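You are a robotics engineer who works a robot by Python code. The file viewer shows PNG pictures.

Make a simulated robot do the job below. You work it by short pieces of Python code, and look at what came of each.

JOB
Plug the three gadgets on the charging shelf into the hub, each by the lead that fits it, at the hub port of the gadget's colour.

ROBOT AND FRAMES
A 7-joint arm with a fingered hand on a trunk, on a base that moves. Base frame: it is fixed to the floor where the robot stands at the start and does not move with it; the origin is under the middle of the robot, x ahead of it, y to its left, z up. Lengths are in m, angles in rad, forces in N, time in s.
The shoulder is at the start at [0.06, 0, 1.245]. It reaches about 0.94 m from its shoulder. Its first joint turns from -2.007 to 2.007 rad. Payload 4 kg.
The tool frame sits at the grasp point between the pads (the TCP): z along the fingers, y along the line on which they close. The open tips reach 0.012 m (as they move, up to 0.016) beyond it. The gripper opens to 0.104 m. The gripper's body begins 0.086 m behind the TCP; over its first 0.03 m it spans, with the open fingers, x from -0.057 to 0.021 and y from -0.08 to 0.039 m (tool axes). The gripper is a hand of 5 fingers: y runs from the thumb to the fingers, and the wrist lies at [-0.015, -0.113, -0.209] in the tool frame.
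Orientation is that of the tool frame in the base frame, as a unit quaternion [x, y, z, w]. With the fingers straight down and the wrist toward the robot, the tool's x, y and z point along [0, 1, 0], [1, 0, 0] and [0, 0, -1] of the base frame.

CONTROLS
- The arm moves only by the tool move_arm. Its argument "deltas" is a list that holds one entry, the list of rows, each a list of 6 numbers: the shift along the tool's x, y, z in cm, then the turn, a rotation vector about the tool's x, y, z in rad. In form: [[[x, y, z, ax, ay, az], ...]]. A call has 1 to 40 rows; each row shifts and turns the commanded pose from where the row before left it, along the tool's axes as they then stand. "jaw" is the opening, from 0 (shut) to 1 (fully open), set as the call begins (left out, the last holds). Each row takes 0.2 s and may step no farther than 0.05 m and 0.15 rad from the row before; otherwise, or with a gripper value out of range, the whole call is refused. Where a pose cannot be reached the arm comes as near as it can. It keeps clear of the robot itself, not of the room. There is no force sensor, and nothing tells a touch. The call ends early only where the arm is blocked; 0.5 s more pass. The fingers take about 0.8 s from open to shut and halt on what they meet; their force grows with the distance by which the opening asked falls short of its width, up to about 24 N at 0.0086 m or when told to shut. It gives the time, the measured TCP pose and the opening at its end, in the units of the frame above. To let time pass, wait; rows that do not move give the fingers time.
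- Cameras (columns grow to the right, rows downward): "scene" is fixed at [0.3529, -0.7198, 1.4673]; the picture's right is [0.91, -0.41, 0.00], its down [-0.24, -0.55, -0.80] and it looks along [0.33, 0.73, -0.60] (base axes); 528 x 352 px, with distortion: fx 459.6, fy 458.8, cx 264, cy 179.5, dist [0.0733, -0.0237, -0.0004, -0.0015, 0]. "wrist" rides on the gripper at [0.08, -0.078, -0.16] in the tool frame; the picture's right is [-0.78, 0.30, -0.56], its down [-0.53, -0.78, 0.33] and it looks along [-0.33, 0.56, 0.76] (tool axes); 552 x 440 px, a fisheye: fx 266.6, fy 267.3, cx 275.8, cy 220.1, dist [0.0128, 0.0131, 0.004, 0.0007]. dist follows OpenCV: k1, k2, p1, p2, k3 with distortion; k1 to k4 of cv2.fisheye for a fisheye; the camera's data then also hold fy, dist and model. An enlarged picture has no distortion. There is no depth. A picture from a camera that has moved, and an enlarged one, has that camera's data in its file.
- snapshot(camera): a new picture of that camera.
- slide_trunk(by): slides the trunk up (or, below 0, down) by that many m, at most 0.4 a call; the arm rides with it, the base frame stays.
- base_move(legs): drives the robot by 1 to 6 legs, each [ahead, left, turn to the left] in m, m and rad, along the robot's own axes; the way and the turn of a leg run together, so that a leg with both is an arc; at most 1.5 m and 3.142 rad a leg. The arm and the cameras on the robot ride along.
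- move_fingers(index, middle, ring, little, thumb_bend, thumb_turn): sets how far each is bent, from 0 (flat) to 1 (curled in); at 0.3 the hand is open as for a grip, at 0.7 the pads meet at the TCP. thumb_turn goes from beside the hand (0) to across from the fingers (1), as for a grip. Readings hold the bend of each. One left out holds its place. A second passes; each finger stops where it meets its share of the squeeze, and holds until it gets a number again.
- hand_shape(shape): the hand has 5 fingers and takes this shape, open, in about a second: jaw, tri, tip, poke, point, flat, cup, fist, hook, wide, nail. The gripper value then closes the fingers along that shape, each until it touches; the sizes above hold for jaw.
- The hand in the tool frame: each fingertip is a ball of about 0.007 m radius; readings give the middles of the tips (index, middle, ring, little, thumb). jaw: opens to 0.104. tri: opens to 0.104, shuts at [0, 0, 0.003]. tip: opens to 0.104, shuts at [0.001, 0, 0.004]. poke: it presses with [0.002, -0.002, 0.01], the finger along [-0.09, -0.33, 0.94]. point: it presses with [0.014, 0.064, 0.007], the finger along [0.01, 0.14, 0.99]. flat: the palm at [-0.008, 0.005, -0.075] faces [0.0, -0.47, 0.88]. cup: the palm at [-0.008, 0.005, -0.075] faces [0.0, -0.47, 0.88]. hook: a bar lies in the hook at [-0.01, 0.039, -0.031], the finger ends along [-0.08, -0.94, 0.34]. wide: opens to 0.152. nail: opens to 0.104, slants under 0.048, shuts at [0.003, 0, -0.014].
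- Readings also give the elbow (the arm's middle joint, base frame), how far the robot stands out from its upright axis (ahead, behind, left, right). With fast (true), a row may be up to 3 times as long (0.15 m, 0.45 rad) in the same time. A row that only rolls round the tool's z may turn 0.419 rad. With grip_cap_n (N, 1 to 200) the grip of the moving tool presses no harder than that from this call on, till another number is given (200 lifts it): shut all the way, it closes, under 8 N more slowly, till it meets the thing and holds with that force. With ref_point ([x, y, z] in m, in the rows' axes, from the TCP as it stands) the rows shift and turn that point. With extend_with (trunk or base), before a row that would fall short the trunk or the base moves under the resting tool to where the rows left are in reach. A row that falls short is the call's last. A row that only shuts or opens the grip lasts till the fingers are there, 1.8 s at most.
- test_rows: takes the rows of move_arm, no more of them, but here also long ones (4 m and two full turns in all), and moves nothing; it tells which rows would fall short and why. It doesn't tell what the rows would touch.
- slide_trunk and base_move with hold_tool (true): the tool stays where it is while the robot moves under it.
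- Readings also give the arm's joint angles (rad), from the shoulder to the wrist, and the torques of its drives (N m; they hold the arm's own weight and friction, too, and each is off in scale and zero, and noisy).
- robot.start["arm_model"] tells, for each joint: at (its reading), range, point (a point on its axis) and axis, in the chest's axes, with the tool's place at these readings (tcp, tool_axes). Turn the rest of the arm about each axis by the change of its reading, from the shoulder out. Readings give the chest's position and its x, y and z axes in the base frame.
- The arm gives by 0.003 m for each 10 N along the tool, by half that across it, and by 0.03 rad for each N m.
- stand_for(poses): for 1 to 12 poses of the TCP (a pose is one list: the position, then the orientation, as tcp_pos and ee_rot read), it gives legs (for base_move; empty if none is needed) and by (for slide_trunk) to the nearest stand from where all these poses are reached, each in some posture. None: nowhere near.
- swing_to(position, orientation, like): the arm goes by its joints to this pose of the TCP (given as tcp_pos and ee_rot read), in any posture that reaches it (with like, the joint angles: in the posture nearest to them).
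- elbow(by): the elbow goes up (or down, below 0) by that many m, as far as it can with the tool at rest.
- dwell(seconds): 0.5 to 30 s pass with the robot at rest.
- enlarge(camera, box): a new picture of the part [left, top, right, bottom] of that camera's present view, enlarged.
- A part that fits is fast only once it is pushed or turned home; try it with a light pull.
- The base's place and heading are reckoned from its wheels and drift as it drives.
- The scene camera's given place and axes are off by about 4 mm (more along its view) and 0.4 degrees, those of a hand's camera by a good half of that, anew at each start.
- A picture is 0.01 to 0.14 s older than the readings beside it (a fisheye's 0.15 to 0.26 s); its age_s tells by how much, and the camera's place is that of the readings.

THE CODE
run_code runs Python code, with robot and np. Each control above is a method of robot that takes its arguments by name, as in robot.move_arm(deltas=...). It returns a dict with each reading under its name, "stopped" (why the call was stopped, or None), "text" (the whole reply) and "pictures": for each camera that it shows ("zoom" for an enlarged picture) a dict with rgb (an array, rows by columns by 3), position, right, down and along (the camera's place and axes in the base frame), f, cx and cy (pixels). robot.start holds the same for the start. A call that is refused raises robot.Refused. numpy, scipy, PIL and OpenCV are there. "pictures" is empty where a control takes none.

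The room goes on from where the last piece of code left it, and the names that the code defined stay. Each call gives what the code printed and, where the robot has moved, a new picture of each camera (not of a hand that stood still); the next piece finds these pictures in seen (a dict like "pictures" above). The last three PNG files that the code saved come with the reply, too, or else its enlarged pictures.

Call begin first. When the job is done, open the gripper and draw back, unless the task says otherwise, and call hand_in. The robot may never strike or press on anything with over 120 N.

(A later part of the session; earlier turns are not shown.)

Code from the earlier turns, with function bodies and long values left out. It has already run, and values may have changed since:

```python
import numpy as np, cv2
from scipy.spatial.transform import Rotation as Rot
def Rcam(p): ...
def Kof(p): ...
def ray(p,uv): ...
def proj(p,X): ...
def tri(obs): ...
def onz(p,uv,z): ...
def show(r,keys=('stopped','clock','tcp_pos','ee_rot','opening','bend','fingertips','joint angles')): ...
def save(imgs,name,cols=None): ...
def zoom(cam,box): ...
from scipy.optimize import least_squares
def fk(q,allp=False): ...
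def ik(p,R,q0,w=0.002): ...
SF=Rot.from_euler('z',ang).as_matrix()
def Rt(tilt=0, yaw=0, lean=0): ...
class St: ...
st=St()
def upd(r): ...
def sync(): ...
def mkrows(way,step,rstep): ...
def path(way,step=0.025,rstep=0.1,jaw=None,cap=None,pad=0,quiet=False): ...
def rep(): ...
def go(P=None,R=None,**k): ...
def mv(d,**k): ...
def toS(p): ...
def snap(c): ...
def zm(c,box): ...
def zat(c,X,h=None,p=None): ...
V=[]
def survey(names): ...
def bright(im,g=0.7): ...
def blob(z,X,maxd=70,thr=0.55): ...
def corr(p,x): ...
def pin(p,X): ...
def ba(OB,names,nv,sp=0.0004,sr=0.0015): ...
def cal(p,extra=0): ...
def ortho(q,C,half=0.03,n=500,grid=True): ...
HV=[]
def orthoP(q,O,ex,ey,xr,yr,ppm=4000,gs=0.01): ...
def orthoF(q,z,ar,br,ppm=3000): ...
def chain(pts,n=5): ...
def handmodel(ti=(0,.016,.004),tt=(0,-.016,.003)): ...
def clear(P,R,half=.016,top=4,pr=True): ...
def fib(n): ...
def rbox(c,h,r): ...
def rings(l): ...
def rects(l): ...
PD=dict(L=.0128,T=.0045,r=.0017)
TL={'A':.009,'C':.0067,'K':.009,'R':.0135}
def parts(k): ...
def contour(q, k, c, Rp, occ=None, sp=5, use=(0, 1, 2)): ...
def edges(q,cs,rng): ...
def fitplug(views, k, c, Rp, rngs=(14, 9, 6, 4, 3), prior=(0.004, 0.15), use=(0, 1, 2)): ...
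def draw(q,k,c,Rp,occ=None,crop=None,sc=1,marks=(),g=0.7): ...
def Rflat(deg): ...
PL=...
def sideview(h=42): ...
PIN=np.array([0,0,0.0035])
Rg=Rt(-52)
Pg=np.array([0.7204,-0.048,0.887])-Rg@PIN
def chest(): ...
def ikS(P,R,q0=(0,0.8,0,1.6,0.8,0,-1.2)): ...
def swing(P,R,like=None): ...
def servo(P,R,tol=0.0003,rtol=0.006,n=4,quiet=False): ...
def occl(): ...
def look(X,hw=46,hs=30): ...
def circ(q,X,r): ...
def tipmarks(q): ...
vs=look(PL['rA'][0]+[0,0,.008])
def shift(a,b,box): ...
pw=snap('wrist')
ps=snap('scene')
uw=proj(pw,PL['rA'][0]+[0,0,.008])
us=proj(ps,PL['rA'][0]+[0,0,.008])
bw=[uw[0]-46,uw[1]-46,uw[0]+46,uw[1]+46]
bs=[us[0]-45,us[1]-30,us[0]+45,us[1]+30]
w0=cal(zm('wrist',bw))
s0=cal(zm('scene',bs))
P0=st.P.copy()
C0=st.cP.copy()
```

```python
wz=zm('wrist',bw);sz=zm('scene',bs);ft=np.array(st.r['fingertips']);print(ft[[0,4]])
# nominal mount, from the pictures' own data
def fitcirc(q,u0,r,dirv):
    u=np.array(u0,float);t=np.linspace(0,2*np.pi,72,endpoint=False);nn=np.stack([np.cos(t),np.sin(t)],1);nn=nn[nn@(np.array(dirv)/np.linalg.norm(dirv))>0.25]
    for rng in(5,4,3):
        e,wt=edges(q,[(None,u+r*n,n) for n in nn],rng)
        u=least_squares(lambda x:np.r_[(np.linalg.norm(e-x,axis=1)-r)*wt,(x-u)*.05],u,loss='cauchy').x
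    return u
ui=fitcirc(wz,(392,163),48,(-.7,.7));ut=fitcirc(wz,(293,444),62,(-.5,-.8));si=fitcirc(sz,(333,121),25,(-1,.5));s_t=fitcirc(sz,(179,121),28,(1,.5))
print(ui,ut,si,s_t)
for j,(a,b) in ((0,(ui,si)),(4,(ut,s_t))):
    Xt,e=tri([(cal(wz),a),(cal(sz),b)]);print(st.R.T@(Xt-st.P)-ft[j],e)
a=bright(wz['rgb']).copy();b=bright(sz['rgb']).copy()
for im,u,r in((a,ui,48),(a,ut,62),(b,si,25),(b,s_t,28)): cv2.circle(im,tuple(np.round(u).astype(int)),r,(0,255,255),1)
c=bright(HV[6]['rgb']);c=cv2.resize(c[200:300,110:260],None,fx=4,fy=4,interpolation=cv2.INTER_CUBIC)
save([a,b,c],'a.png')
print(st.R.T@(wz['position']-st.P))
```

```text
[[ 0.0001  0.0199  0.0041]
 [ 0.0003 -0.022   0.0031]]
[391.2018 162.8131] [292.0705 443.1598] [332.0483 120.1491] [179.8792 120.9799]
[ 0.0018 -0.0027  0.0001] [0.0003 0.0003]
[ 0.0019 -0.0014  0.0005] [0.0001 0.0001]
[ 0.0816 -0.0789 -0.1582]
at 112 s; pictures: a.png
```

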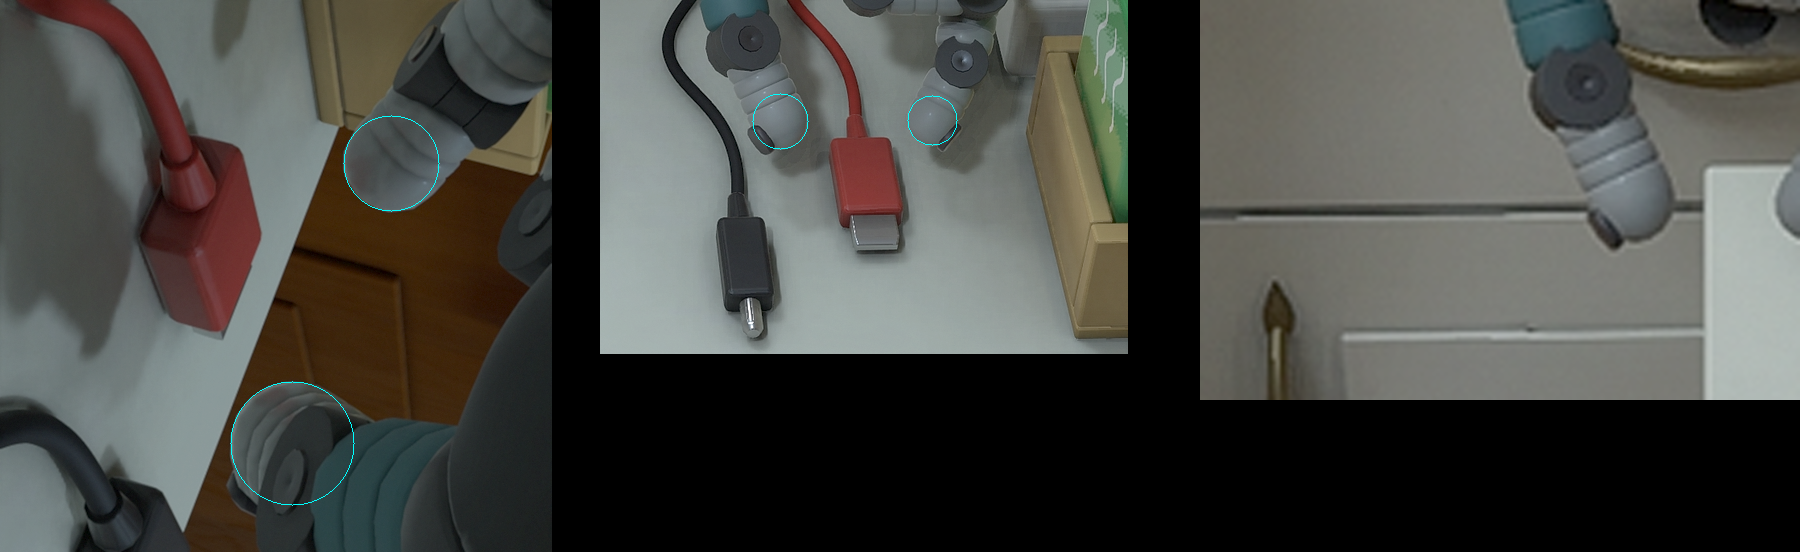

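```python
r=robot.enlarge(camera='wrist',box=bw);print([k for k in r.keys()])
TOFF=np.array([.0016,-.002,.0006])
def campose_fit(q,k,c,Rp,occ):
    # shift the wrist camera so that a known plug fits
    c2,R2,e=fitplug([(q,occ)],k,c,Rp,rngs=(18,12,7,4),prior=(.0007,.002));q=dict(q);q['position']=q['position']-(c2-c);return q,c2-c
qw,dd=campose_fit(cal(wz),'A',*PL['rA'],None);print(dd)
Xi=tri([(qw,ui),(cal(sz),si)]);Xt=tri([(qw,ut),(cal(sz),s_t)]);print(Xi,Xt)
mid=(Xi[0]+Xt[0])/2
tgt=np.array([0.7204,-0.048,0.8868]);d=tgt-mid;print(d)
mv([d[0],d[1],d[2]+0.004],step=0.005)
upd(robot.dwell(seconds=.5));w0=zm('wrist',bw)
for i in range(5):
    mv([0,0,-.001],quiet=True);upd(robot.dwell(seconds=.5));w1=zm('wrist',bw)
    print(i,'index',shift(w0['rgb'],w1['rgb'],(375,70,450,170)).round(1),'thumb',shift(w0['rgb'],w1['rgb'],(255,410,340,520)).round(1),'plug',shift(w0['rgb'],w1['rgb'],(270,200,370,330)).round(1),st.P)
vs=look(PL['rA'][0]+[0,0,.003])
save([draw(q,None,None,None,sc=1.6) for q,o in vs],'a.png')
```

```text
['stopped', 'text', '5.67 times; it has an f, cx and cy of its own', 'pictures']
[-0.0018  0.005  -0.    ]
(array([ 0.7365, -0.0473,  0.9054]), array([0.0004, 0.0004])) (array([ 0.6963, -0.0461,  0.9053]), array([0.0002, 0.0002]))
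[ 0.004  -0.0013 -0.0186]
P [ 0.724  -0.0466  0.8941] err mm [-1.1 -1.2 -0.2] rot deg [-0.06  0.24 -0.21] open 0.0261 q [-0.155, 1.192, -0.168, 1.782, 0.949, -0.836, -1.183]
0 index [ 1.4 -0.2] thumb [-0. -0.] plug [ 3.1 -0.5] [ 0.724  -0.047   0.8937]
1 index [1.1 0. ] thumb [ 0. -0.] plug [13.9 -2.8] [ 0.7241 -0.0467  0.8921]
2 index [1.1 0.1] thumb [-0.1  0.5] plug [22.3 -1.5] [ 0.7236 -0.0462  0.8904]
3 index [1.1 0.1] thumb [1.2 1.1] plug [24.2 -3.1] [ 0.7231 -0.0456  0.8901]
4 index [2.2 0.6] thumb [5.1 3.7] plug [28.4 -1.7] [ 0.7232 -0.0454  0.8897]
at 120 s; pictures: scene, wrist, a.png
```

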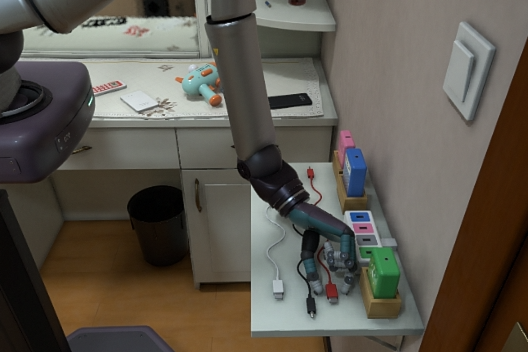

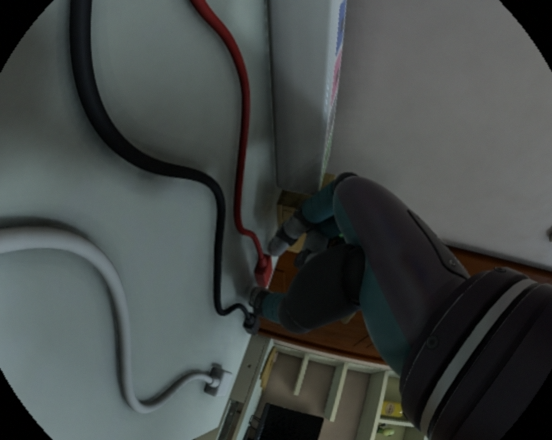

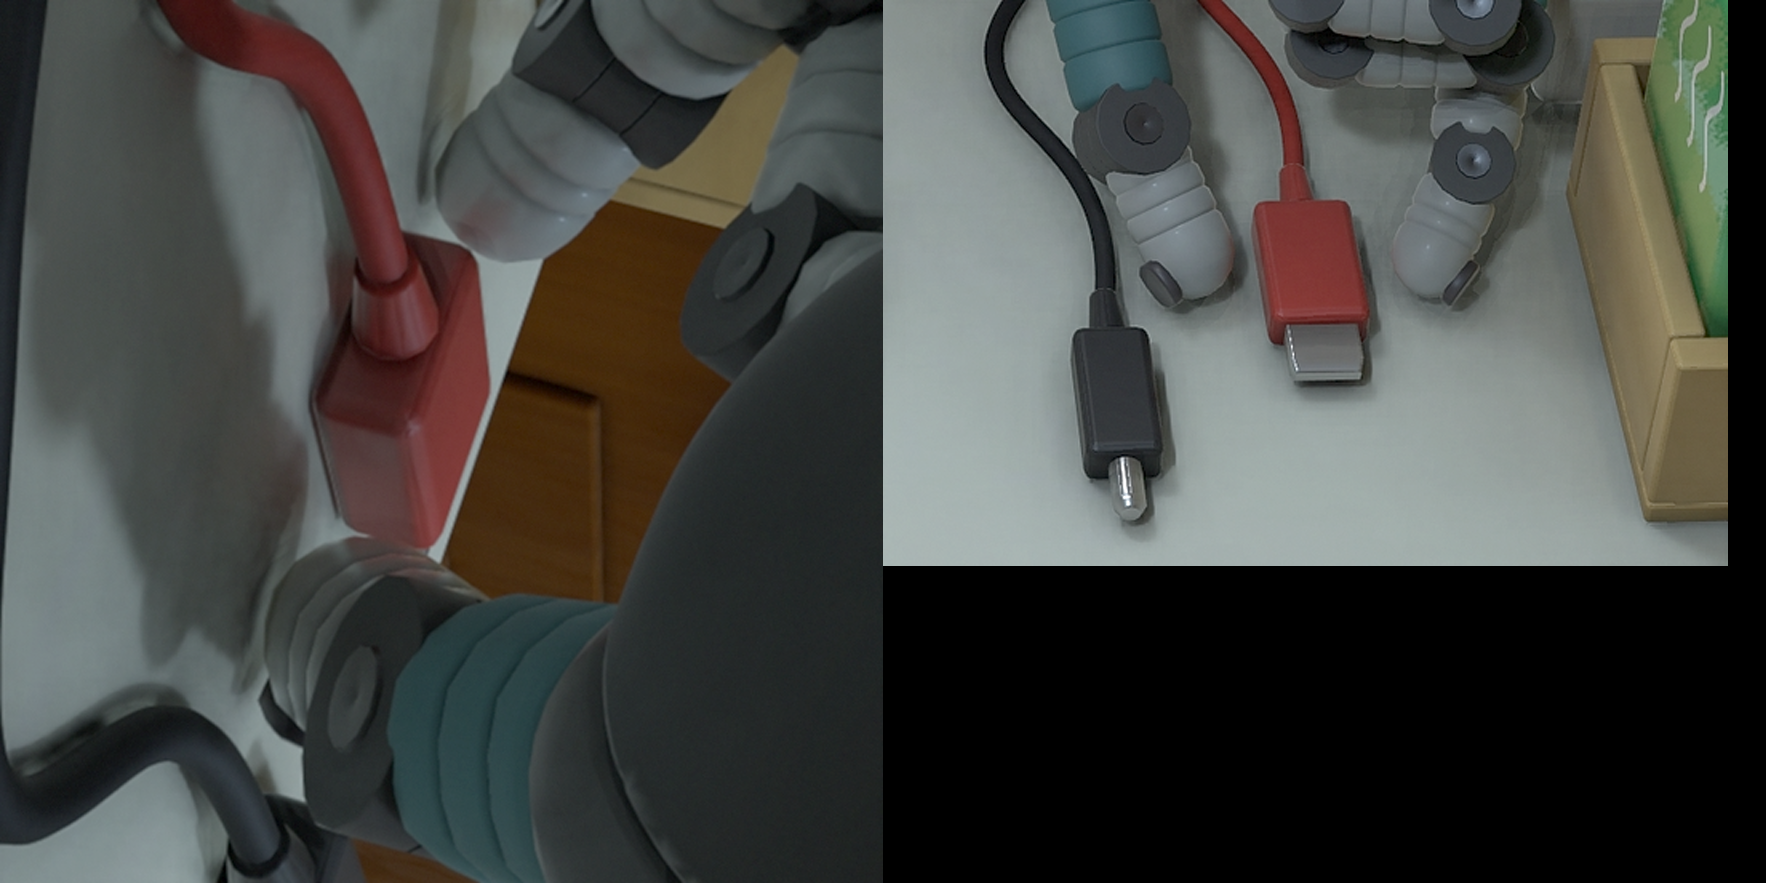

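```python
mv([0,0,-.0005],quiet=True)
go(jaw=0,cap=6,pad=2);print(st.r['fingertips'])
vs=look(PL['rA'][0]+[0,0,.003]);ims=[draw(q,None,None,None,sc=1.4) for q,o in vs]
mv([0,0,.008],step=.003)
vs=look(PL['rA'][0]+[0,0,.008]);ims+=[draw(q,None,None,None,sc=1.4) for q,o in vs];print(st.r['opening'],st.r['fingertips'])
save(ims,'a.png',2)
```

```text
P [ 0.7252 -0.0462  0.8905] err mm [ 0.2 -0.8  1.7] rot deg [-0.21 -0.27 -0.24] open 0.0099 q [-0.155, 1.208, -0.168, 1.772, 0.946, -0.845, -1.176]
[[-0.0002, 0.0134, 0.0047], [-0.0091, -0.0031, -0.0499], [-0.0249, -0.0061, -0.0576], [-0.0356, -0.0079, -0.0646], [0.0001, -0.0138, 0.0021]]
P [ 0.7235 -0.0465  0.8961] err mm [-1.6 -1.1 -0.7] rot deg [-0.11  0.15 -0.17] open 0.01 q [-0.155, 1.189, -0.169, 1.785, 0.948, -0.834, -1.182]
0.0084 [[-0.0003, 0.0131, 0.005], [-0.0081, -0.0046, -0.0539], [-0.0257, -0.0056, -0.0609], [-0.036, -0.0071, -0.0669], [0.0001, -0.0156, 0.0043]]
at 124 s; pictures: scene, wrist, a.png
```

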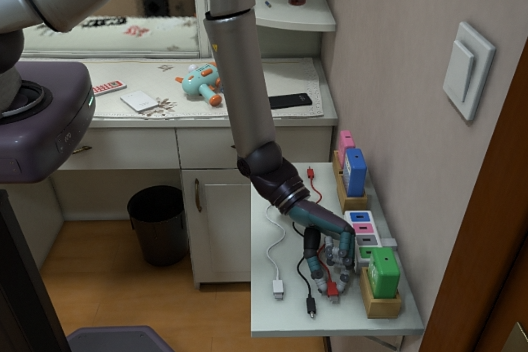

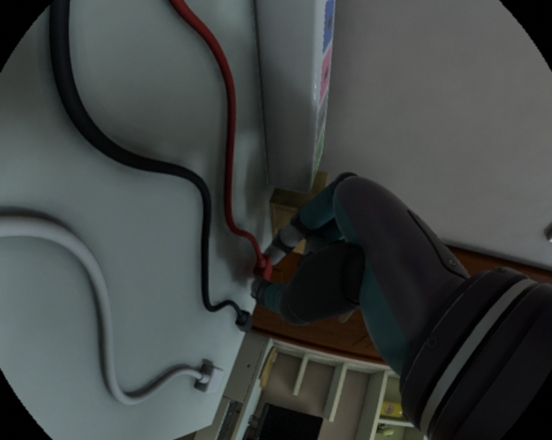

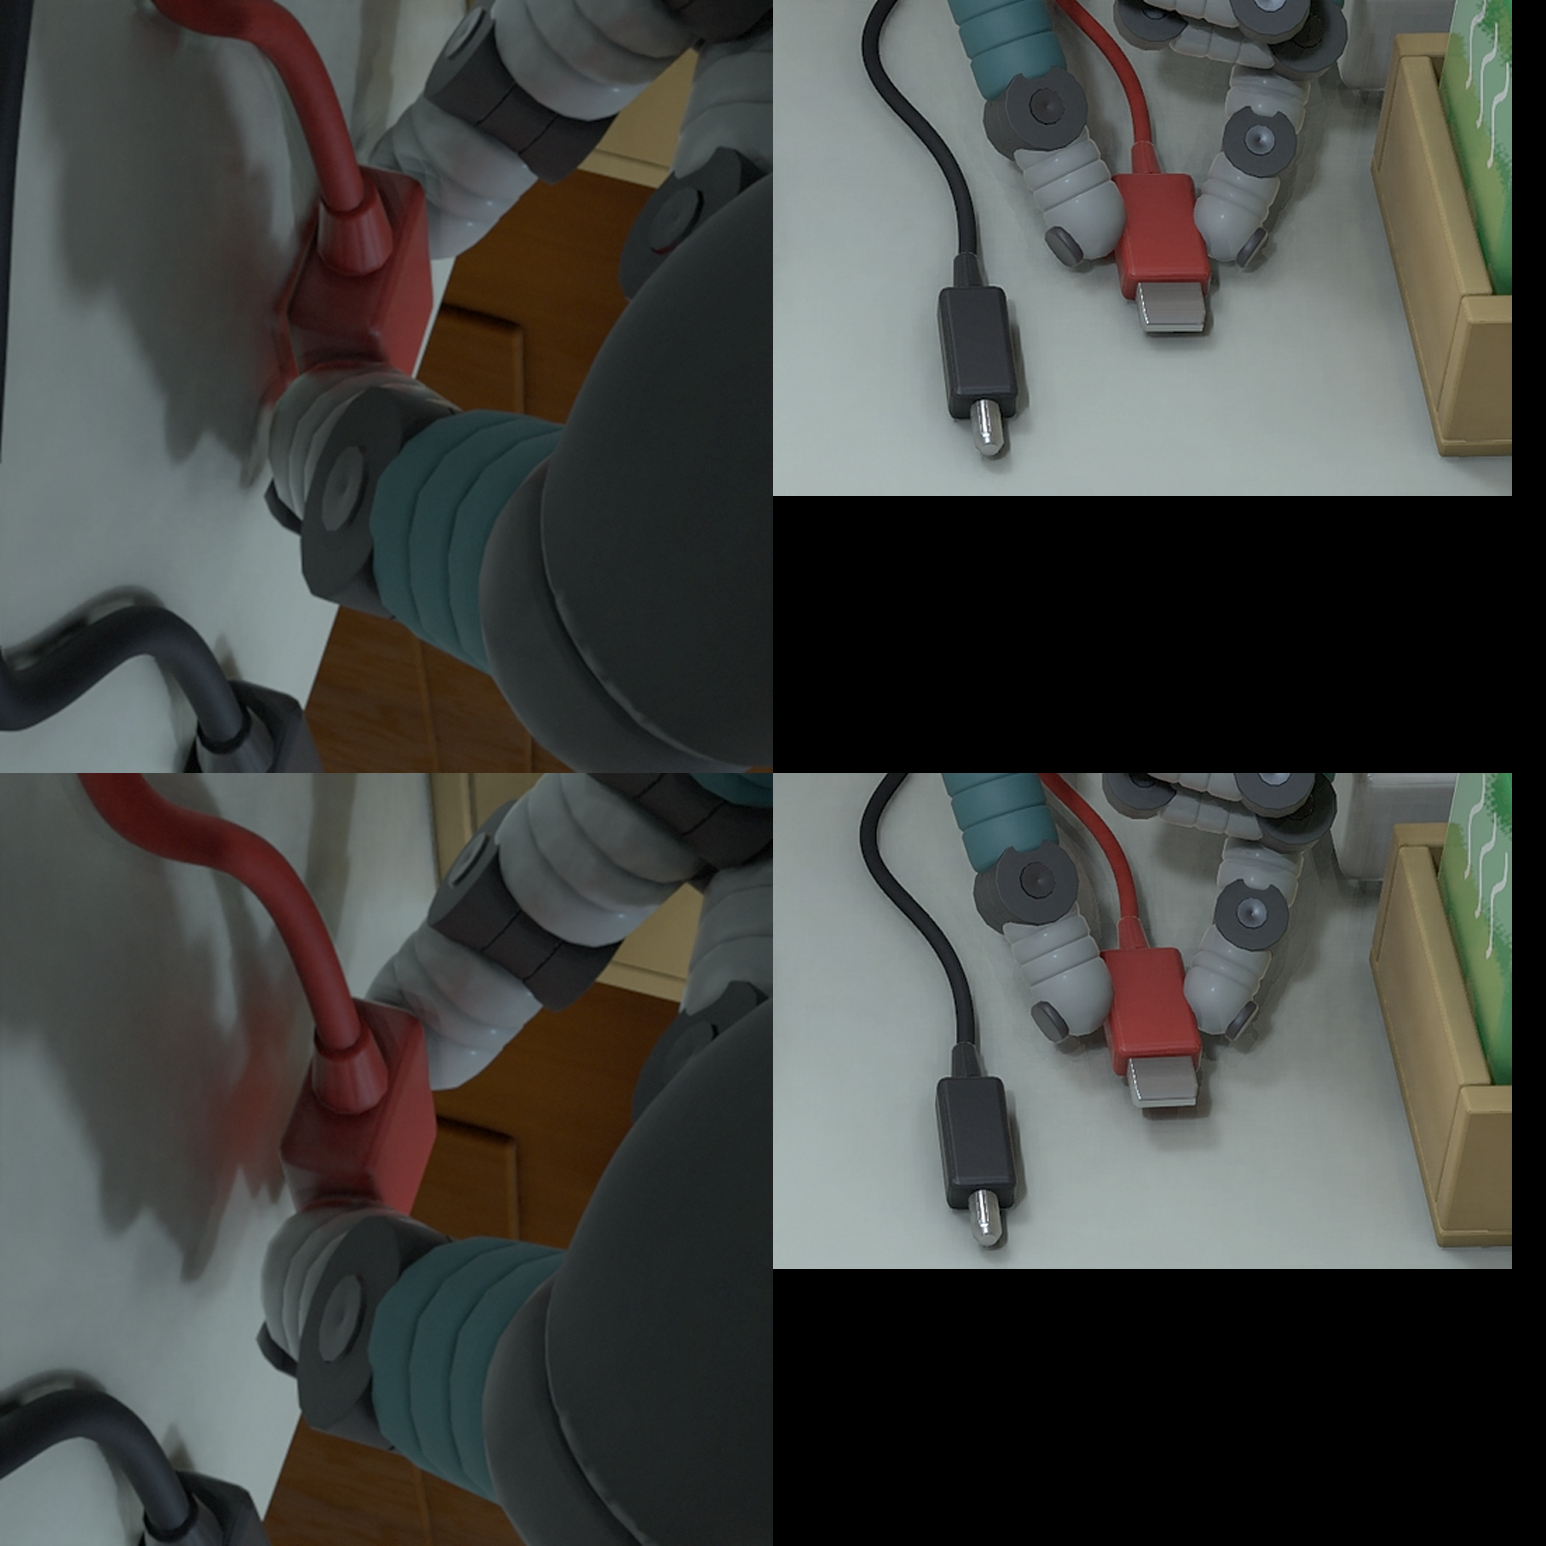

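```python
# mount of the (calibrated) wrist camera in the tool frame, averaged over many pictures
ms=[(v['full']['R'].T@(cal(v['full'])['position']-v['full']['P']),v['full']['R'].T@Rcam(cal(v['full']))) for v in V]
MP=np.mean([m[0] for m in ms],0);MR=Rot.from_matrix([m[1] for m in ms]).mean().as_matrix();print(MP,np.std([m[0] for m in ms],0))
def toolof(q):
    R=Rcam(q)@MR.T;return q['position']-R@MP,R
def inframe(q,P,R):
    o=dict(q);o['position']=R.T@(q['position']-P)
    for k in('right','down','along'): o[k]=R.T@q[k]
    return o
def occT():
    ft=np.array(st.r['fingertips']);H=np.concatenate([v for k,v in handmodel(ft[0],ft[4]).items() if k!='cam']);H[:,:3]+=TOFF;return H
def fit2(views,k,c,Rp,rngs=(14,9,6,4,3),prior=(.003,.1),use=(0,1,2),nuis=.0002):
    # views: (camera, occluders, free) ; free views get a small shift of their own
    c0=np.array(c,float);R0=Rp.copy();nv=len(views);x=np.zeros(6+3*nv)
    pose=lambda x:(c0+x[:3],Rot.from_rotvec(x[3:6]).as_matrix()@R0)
    sh=lambda x,i:x[6+3*i:9+3*i]*views[i][2]
    for rng in rngs:
        data=[]
        for i,(q,occ,fr) in enumerate(views):
            cc,RR=pose(x);cs=contour(q,k,cc+sh(x,i),RR,occ,use=use)
            if len(cs)<3: continue
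            e,wt=edges(q,cs,rng*min(1,(q['f']/np.linalg.norm(q['position']-cc)/7000)**.5)+.5);data.append((i,q,np.array([s[0] for s in cs]),np.array([s[2] for s in cs]),e,wt))
        fs=max(1,rng/4)
        def f(x):
            cc,RR=pose(x);r=np.concatenate([((pin(q,cc+sh(x,i)+p3@RR.T)-e)*nn).sum(1)*wt for i,q,p3,nn,e,wt in data])
            return np.r_[np.sign(r)*fs*np.sqrt(np.log1p((r/fs)**2)),x[:3]/prior[0],x[3:6]/prior[1],x[6:]/nuis]
        s=least_squares(f,x,x_scale=[1e-3]*3+[.03]*3+[1e-3]*(3*nv));x=s.x
    return (*pose(x),[sh(x,i) for i in range(nv)],float(np.median(np.abs(s.fun))))
def desc():
    u=st.gR[:,0];th=np.degrees(np.arctan2(u[2],u[0]));pc=st.gR.T@(PIN+TOFF-st.gc)
    print(f'in hand: theta {th:.1f} skew {np.degrees(np.arcsin(u[1])):.1f} roll {np.degrees(np.arcsin(st.gR[1,2])):.1f} centre',(1000*st.gc).round(1),'pinch in plug',(1000*pc).round(1))
def inhand(rngs=(16,10,6,4,3),scene=True,extra=(),**kw):
    upd(robot.dwell(seconds=.5));X=st.P+st.R@(st.gc+.004*st.gR[:,0]);o=occT()
    qw=cal(zat('wrist',X,46));qs=cal(zat('scene',X,30));P,R=toolof(qw);st.last=(qw,qs,P,R)
    vs=[(inframe(qw,P,R),o,0)]+([(inframe(qs,P,R),o,1)] if scene else [])+list(extra)
    st.gc,st.gR,sh,e=fit2(vs,st.k,st.gc,st.gR,rngs,**kw);desc();print(' fit',round(e,2),'shifts',[(1000*s).round(1) for s in sh[1:]]);st.vs=vs
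    return [draw(q,st.k,st.gc+s,st.gR,o,sc=1.5) for (q,o,_),s in zip(vs,sh)]
st.k='A';st.gc=st.R.T@(PL['rA'][0]+[-.0015,0,.006]-st.P);st.gR=st.R.T@PL['rA'][1]
ims=inhand()
mv([-.004,0,.04],step=.008);robot.dwell(seconds=3)
ims+=inhand()
save(ims,'a.png',2)
```

```text
[ 0.0797 -0.0794 -0.1592] [0.0008 0.0009 0.0007]
in hand: theta 127.2 skew 2.4 roll 2.0 centre [ 1.8 -3.7  6.5] pinch in plug [-1.7  1.7  1.7]
 fit 0.44 shifts [array([-0.1,  0.5, -0.4])]
P [ 0.7205 -0.0445  0.9367] err mm [-0.6  0.9 -0.1] rot deg [-0.11  0.15 -0.17] open 0.0084 q [-0.169, 1.07, -0.185, 1.861, 0.965, -0.803, -1.223]
in hand: theta 128.3 skew 1.9 roll 0.4 centre [ 2.  -4.   6.4] pinch in plug [-1.5  2.   1.7]
 fit 0.17 shifts [array([ 0. , -0.1,  0. ])]
at 130 s; pictures: scene, wrist, a.png
```

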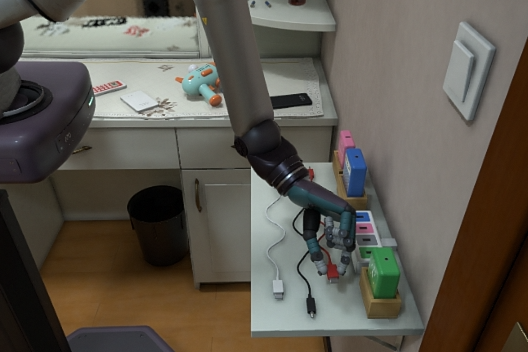

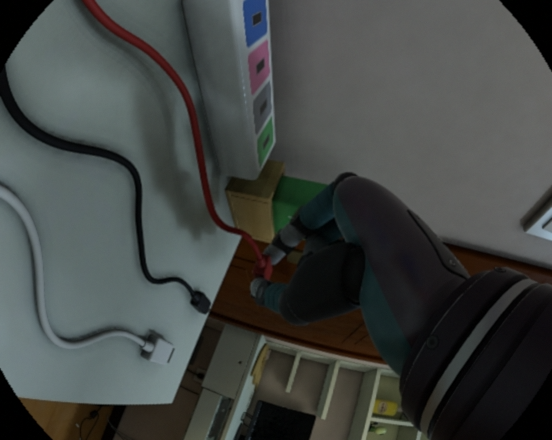

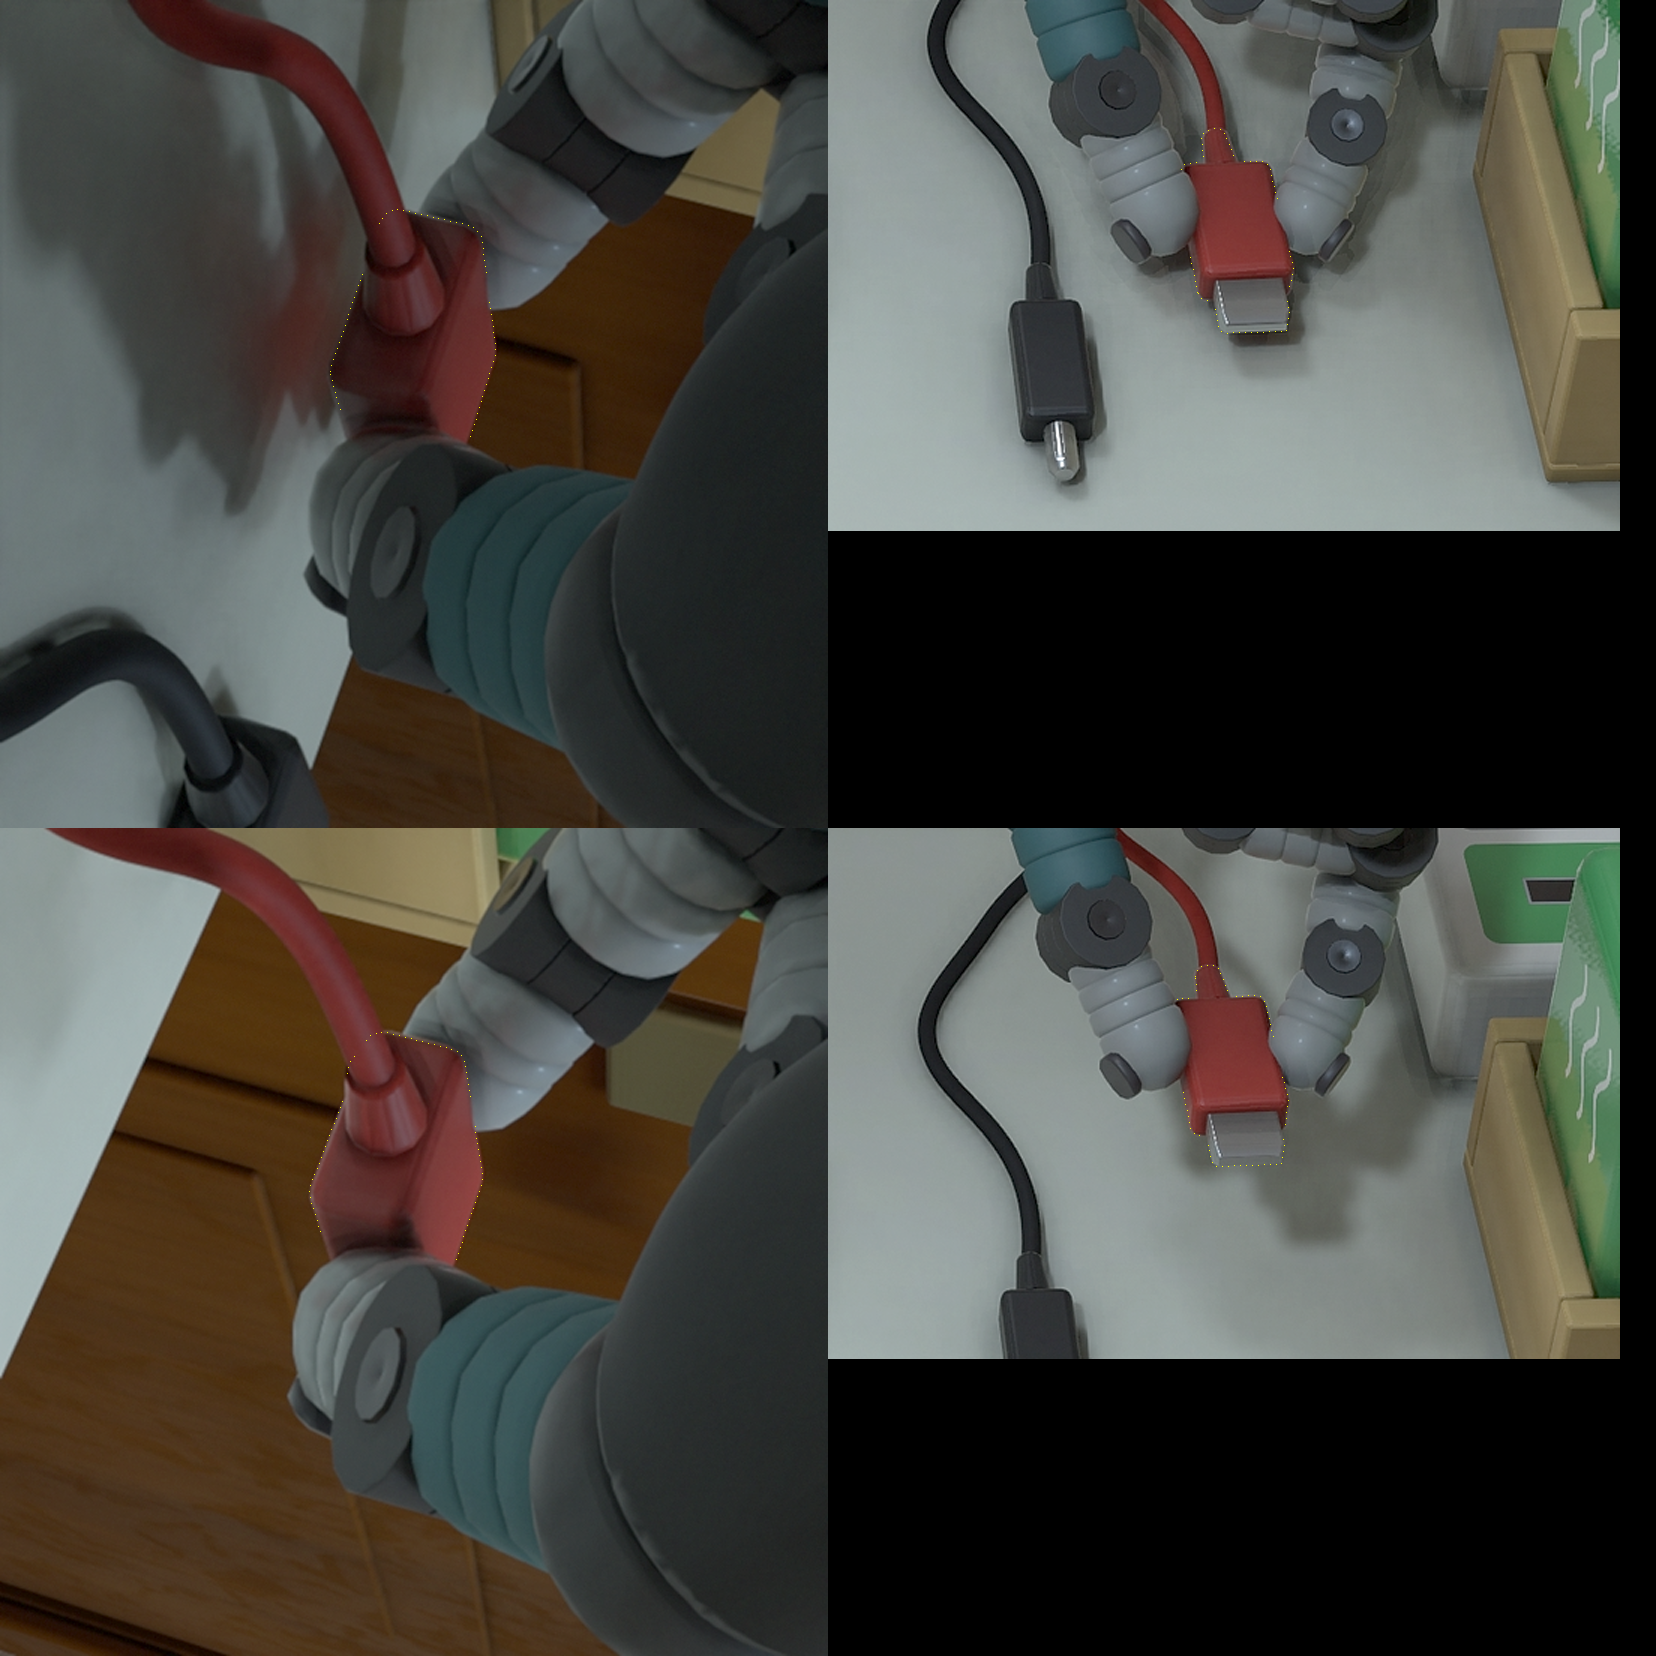

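```python
PC=np.array([.0016,-.004,.0043])  # real pinch centre in the tool frame
def at(X,R,pt=None): return np.array(X)-R@(PC if pt is None else pt)
def arc(X0,X1,t0,t1,yaw=0,n=None):
    n=n or max(2,int(abs(t1-t0)/4));out=[]
    for s in np.linspace(0,1,n+1)[1:]:
        R=Rt(t0+(t1-t0)*s,yaw);out.append((at(np.array(X0)*(1-s)+np.array(X1)*s,R),R))
    return out
X0=st.cP+st.cR@PC;X1=np.array([.716,-.01,.93])
clear(at([.716,-.01,.9025],Rt(52)),Rt(52),.015,5)
path(arc(X0,X1,-52,52))
save(inhand(scene=False),'a.png')
```

```text
clear [(6.6, 'little', 'shelf'), (8.0, 'mid', 'hg'), (10.5, 'index', 'hg'), (12.0, 'ring', 'hg'), (12.0, 'ring', 'shelf')]
P [ 0.7196 -0.0148  0.9303] err mm [-0.4 -0.4 -1.1] rot deg [ 0.32 -0.2  -0.39] open 0.0084 q [1.279, 1.553, 0.937, 1.461, 0.122, 0.569, -0.826]
in hand: theta 132.7 skew 2.2 roll 2.2 centre [ 1.4 -3.4  7.7] pinch in plug [-2.8  1.4  2.4]
 fit 0.1 shifts []
at 137 s; pictures: scene, wrist, a.png
```

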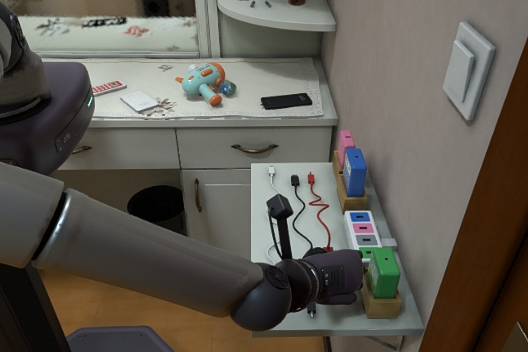

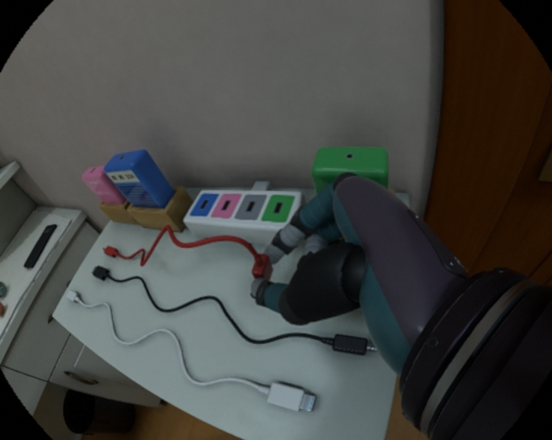

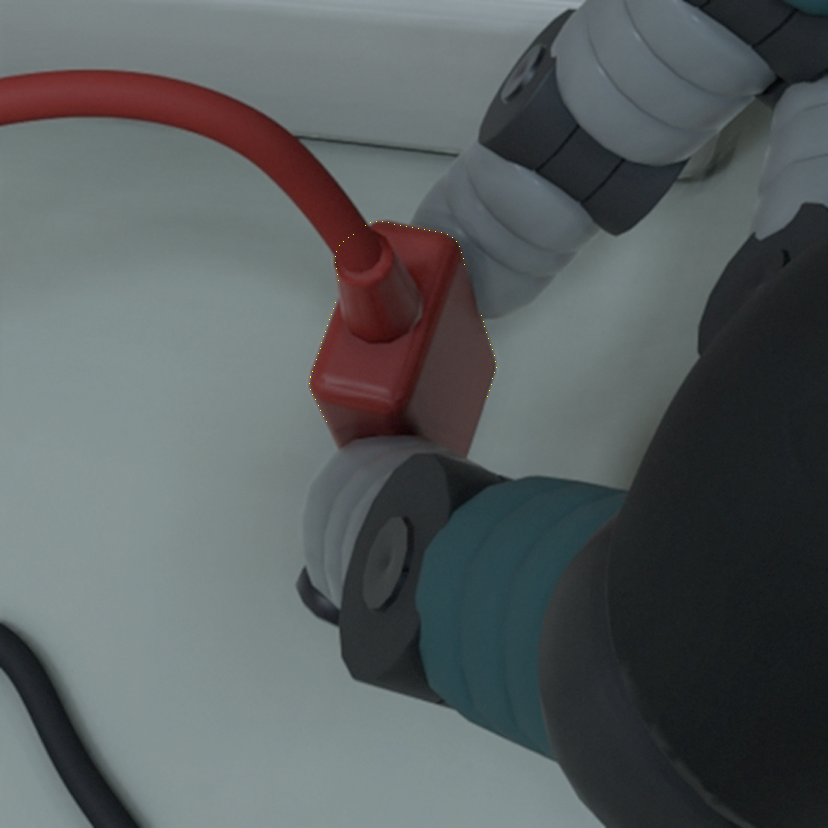

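```python
def tipW(P=None,R=None):
    P=st.P if P is None else P;R=st.R if R is None else R
    return P+R@(st.gc+(PD['L']+TL[st.k])*st.gR[:,0])
def rotG(deg):
    # guess: plug turned about the pinch axis so that theta changes by deg
    Q=Rot.from_euler('y',-deg,degrees=True).as_matrix();st.gc=PC+Q@(st.gc-PC);st.gR=Q@st.gR
print(tipW(),tipW(st.cP,st.cR))
Xp=np.array([.716,-.01,.8798+.0236+.003]);go(at(Xp,Rt(52)),Rt(52),step=.005)
upd(robot.dwell(seconds=.5));w0=zm('wrist',bw)
for i in range(5):
    mv([0,0,-.001],quiet=True);upd(robot.dwell(seconds=.5));w1=zm('wrist',bw)
    print(i,'index',shift(w0['rgb'],w1['rgb'],(350,70,420,170)).round(1),'plug',shift(w0['rgb'],w1['rgb'],(230,170,320,280)).round(1),tipW())
save(inhand(scene=False),'a.png')
```

```text
[ 0.7174 -0.0041  0.9055] [ 0.7174 -0.0039  0.9062]
P [ 0.719  -0.0134  0.9064] err mm [-1.   1.  -1.4] rot deg [ 0.32 -0.2  -0.39] open 0.0084 q [1.267, 1.607, 0.927, 1.417, 0.112, 0.571, -0.855]
0 index [-0.   0.1] plug [-0.1  0.5] [ 0.7177 -0.0057  0.8827]
1 index [ 0.2 -0.6] plug [-0.3  0.3] [ 0.718  -0.0054  0.8802]
2 index [ 0.3 -0.9] plug [ 2.  -2.6] [ 0.7188 -0.0035  0.8803]
3 index [ 0.3 -0.5] plug [ 2.9 -6.9] [ 0.7185 -0.0031  0.8794]
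4 index [ 1.  -2.2] plug [ 15.2 -30.7] [ 0.7183 -0.0044  0.8799]
in hand: theta 125.8 skew -1.6 roll 3.2 centre [ 2.  -2.6  7.4] pinch in plug [-2.5  0.4  2.3]
 fit 0.14 shifts []
at 145 s; pictures: scene, wrist, a.png
```

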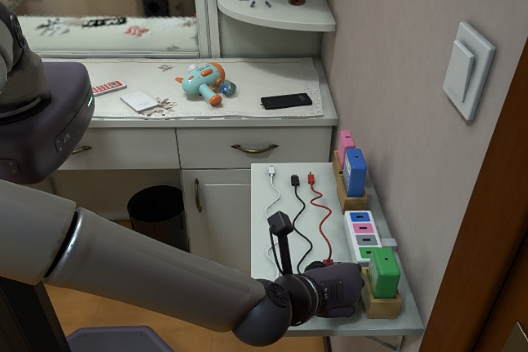

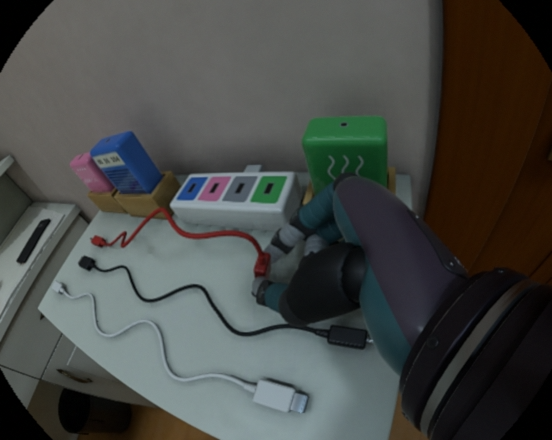

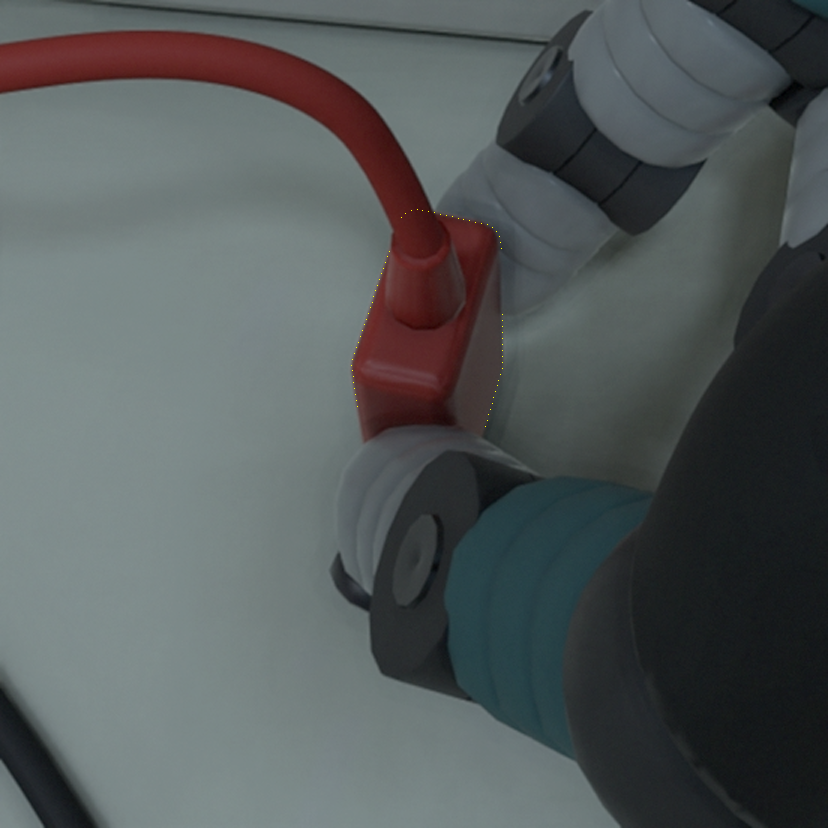

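```python
Xp=st.cP+st.cR@PC
path(arc(Xp,Xp,52,36),pad=1);rotG(-16);ims=inhand(rngs=(24,16,10,6,4),scene=False,prior=(.002,.15))
path(arc(Xp,Xp,36,22),pad=1);rotG(-14);ims+=inhand(rngs=(24,16,10,6,4),scene=False,prior=(.002,.15))
save(ims,'a.png')
```

```text
P [ 0.7207 -0.0147  0.9053] err mm [ 0.7 -0.9  1.4] rot deg [ 0.06  0.15 -0.48] open 0.0075 q [1.199, 1.435, 0.855, 1.573, 0.056, 0.305, -0.833]
in hand: theta 113.8 skew -23.3 roll 0.9 centre [ 0. -4. 11.] pinch in plug [-7.2 -0.9  1.4]
 fit 0.45 shifts []
P [ 0.7204 -0.0135  0.9062] err mm [ 0.4 -0.4  1.4] rot deg [ 0.35  0.2  -0.43] open 0.0085 q [1.08, 1.272, 0.754, 1.695, 0.04, 0.075, -0.789]
in hand: theta 101.9 skew -2.9 roll 2.6 centre [1.6 0.6 9.5] pinch in plug [-5.2 -2.9  1. ]
 fit 0.26 shifts []
at 150 s; pictures: scene, wrist, a.png
```

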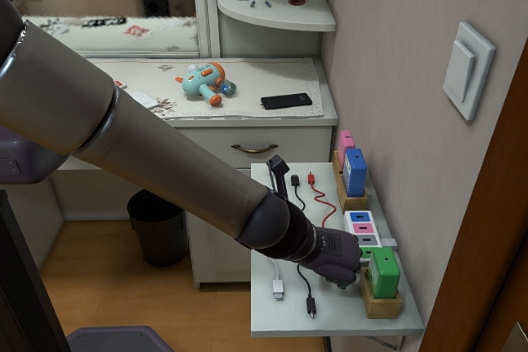

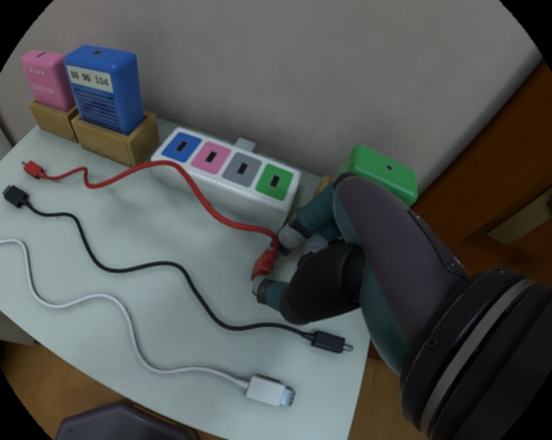

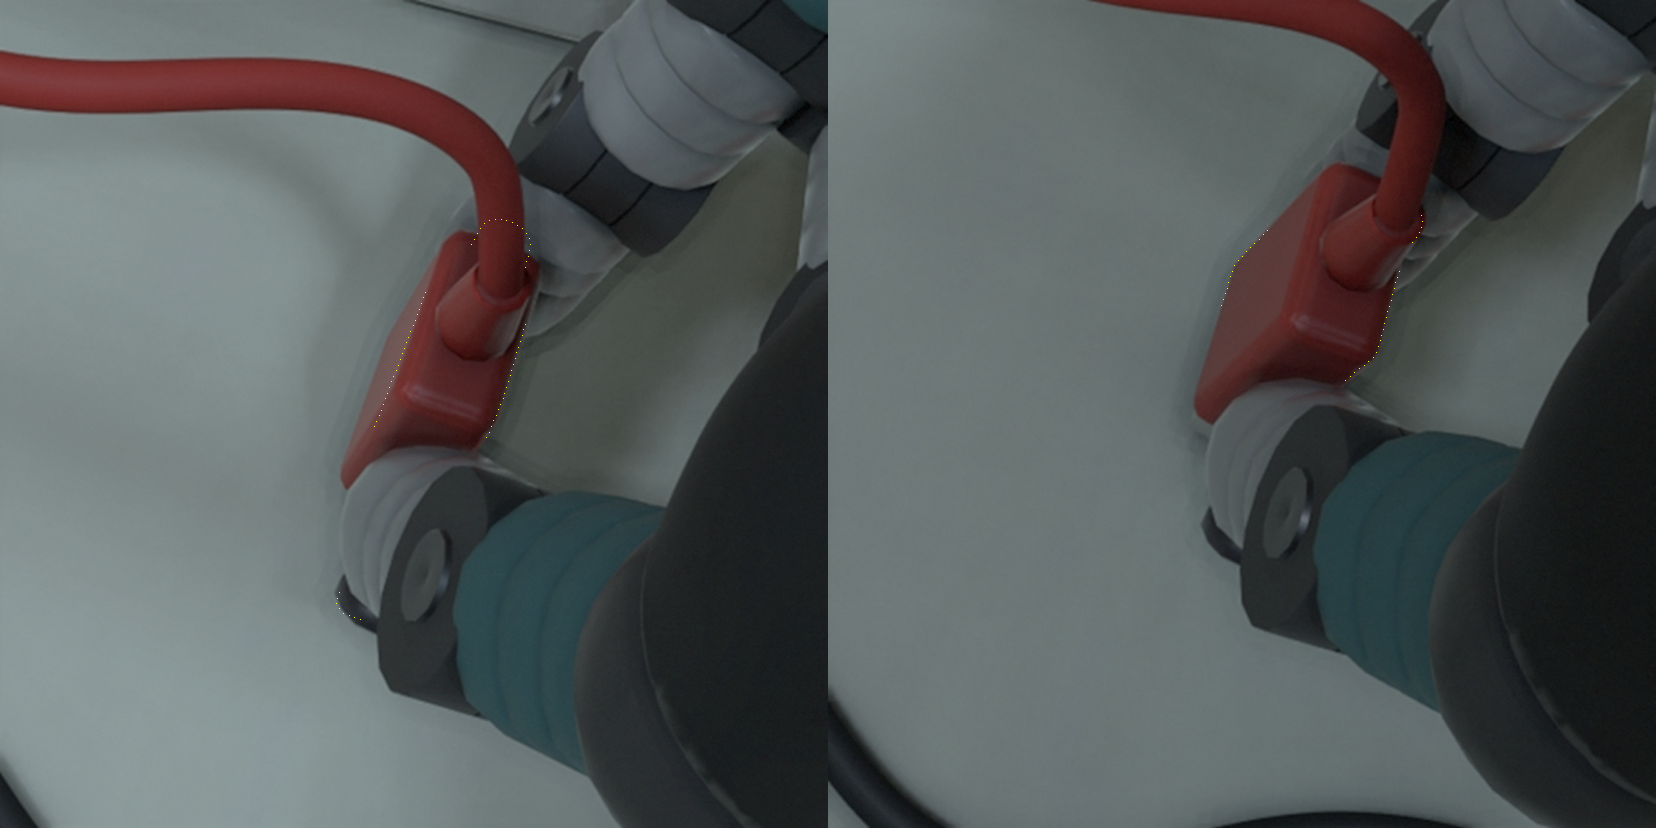

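```python
print(st.r['fingertips'])
path(arc(Xp,Xp+[0,0,.0003],22,2),pad=1);rotG(-20);ims=inhand(rngs=(24,16,10,6,4),prior=(.002,.15));print(st.r['fingertips'])
ims=[draw(q,st.k,st.gc,st.gR,None,sc=1.6) for q,o,_ in st.vs]
save(ims,'a.png')
```

```text
[[0.0005, 0.0119, 0.0049], [-0.0088, -0.0026, -0.0534], [-0.0252, -0.0061, -0.0604], [-0.0361, -0.0067, -0.0675], [0.0005, -0.013, 0.0035]]
P [ 0.7211 -0.0123  0.9045] err mm [ 1.1 -0.5 -1.4] rot deg [ 0.1   0.26 -0.19] open 0.0001 q [0.738, 1.047, 0.469, 1.822, 0.143, -0.222, -0.737]
in hand: theta 74.0 skew -7.0 roll -7.0 centre [ 2.5 -0.7  8.6] pinch in plug [-4.4 -1.9 -0.1]
 fit 0.28 shifts [array([-0., -0.,  0.])]
[[0.0026, 0.0031, 0.0038], [-0.0092, -0.0019, -0.0583], [-0.025, -0.0036, -0.0666], [-0.0377, -0.0048, -0.0708], [0.0001, -0.007, 0.0035]]
at 156 s; pictures: scene, wrist, a.png
```

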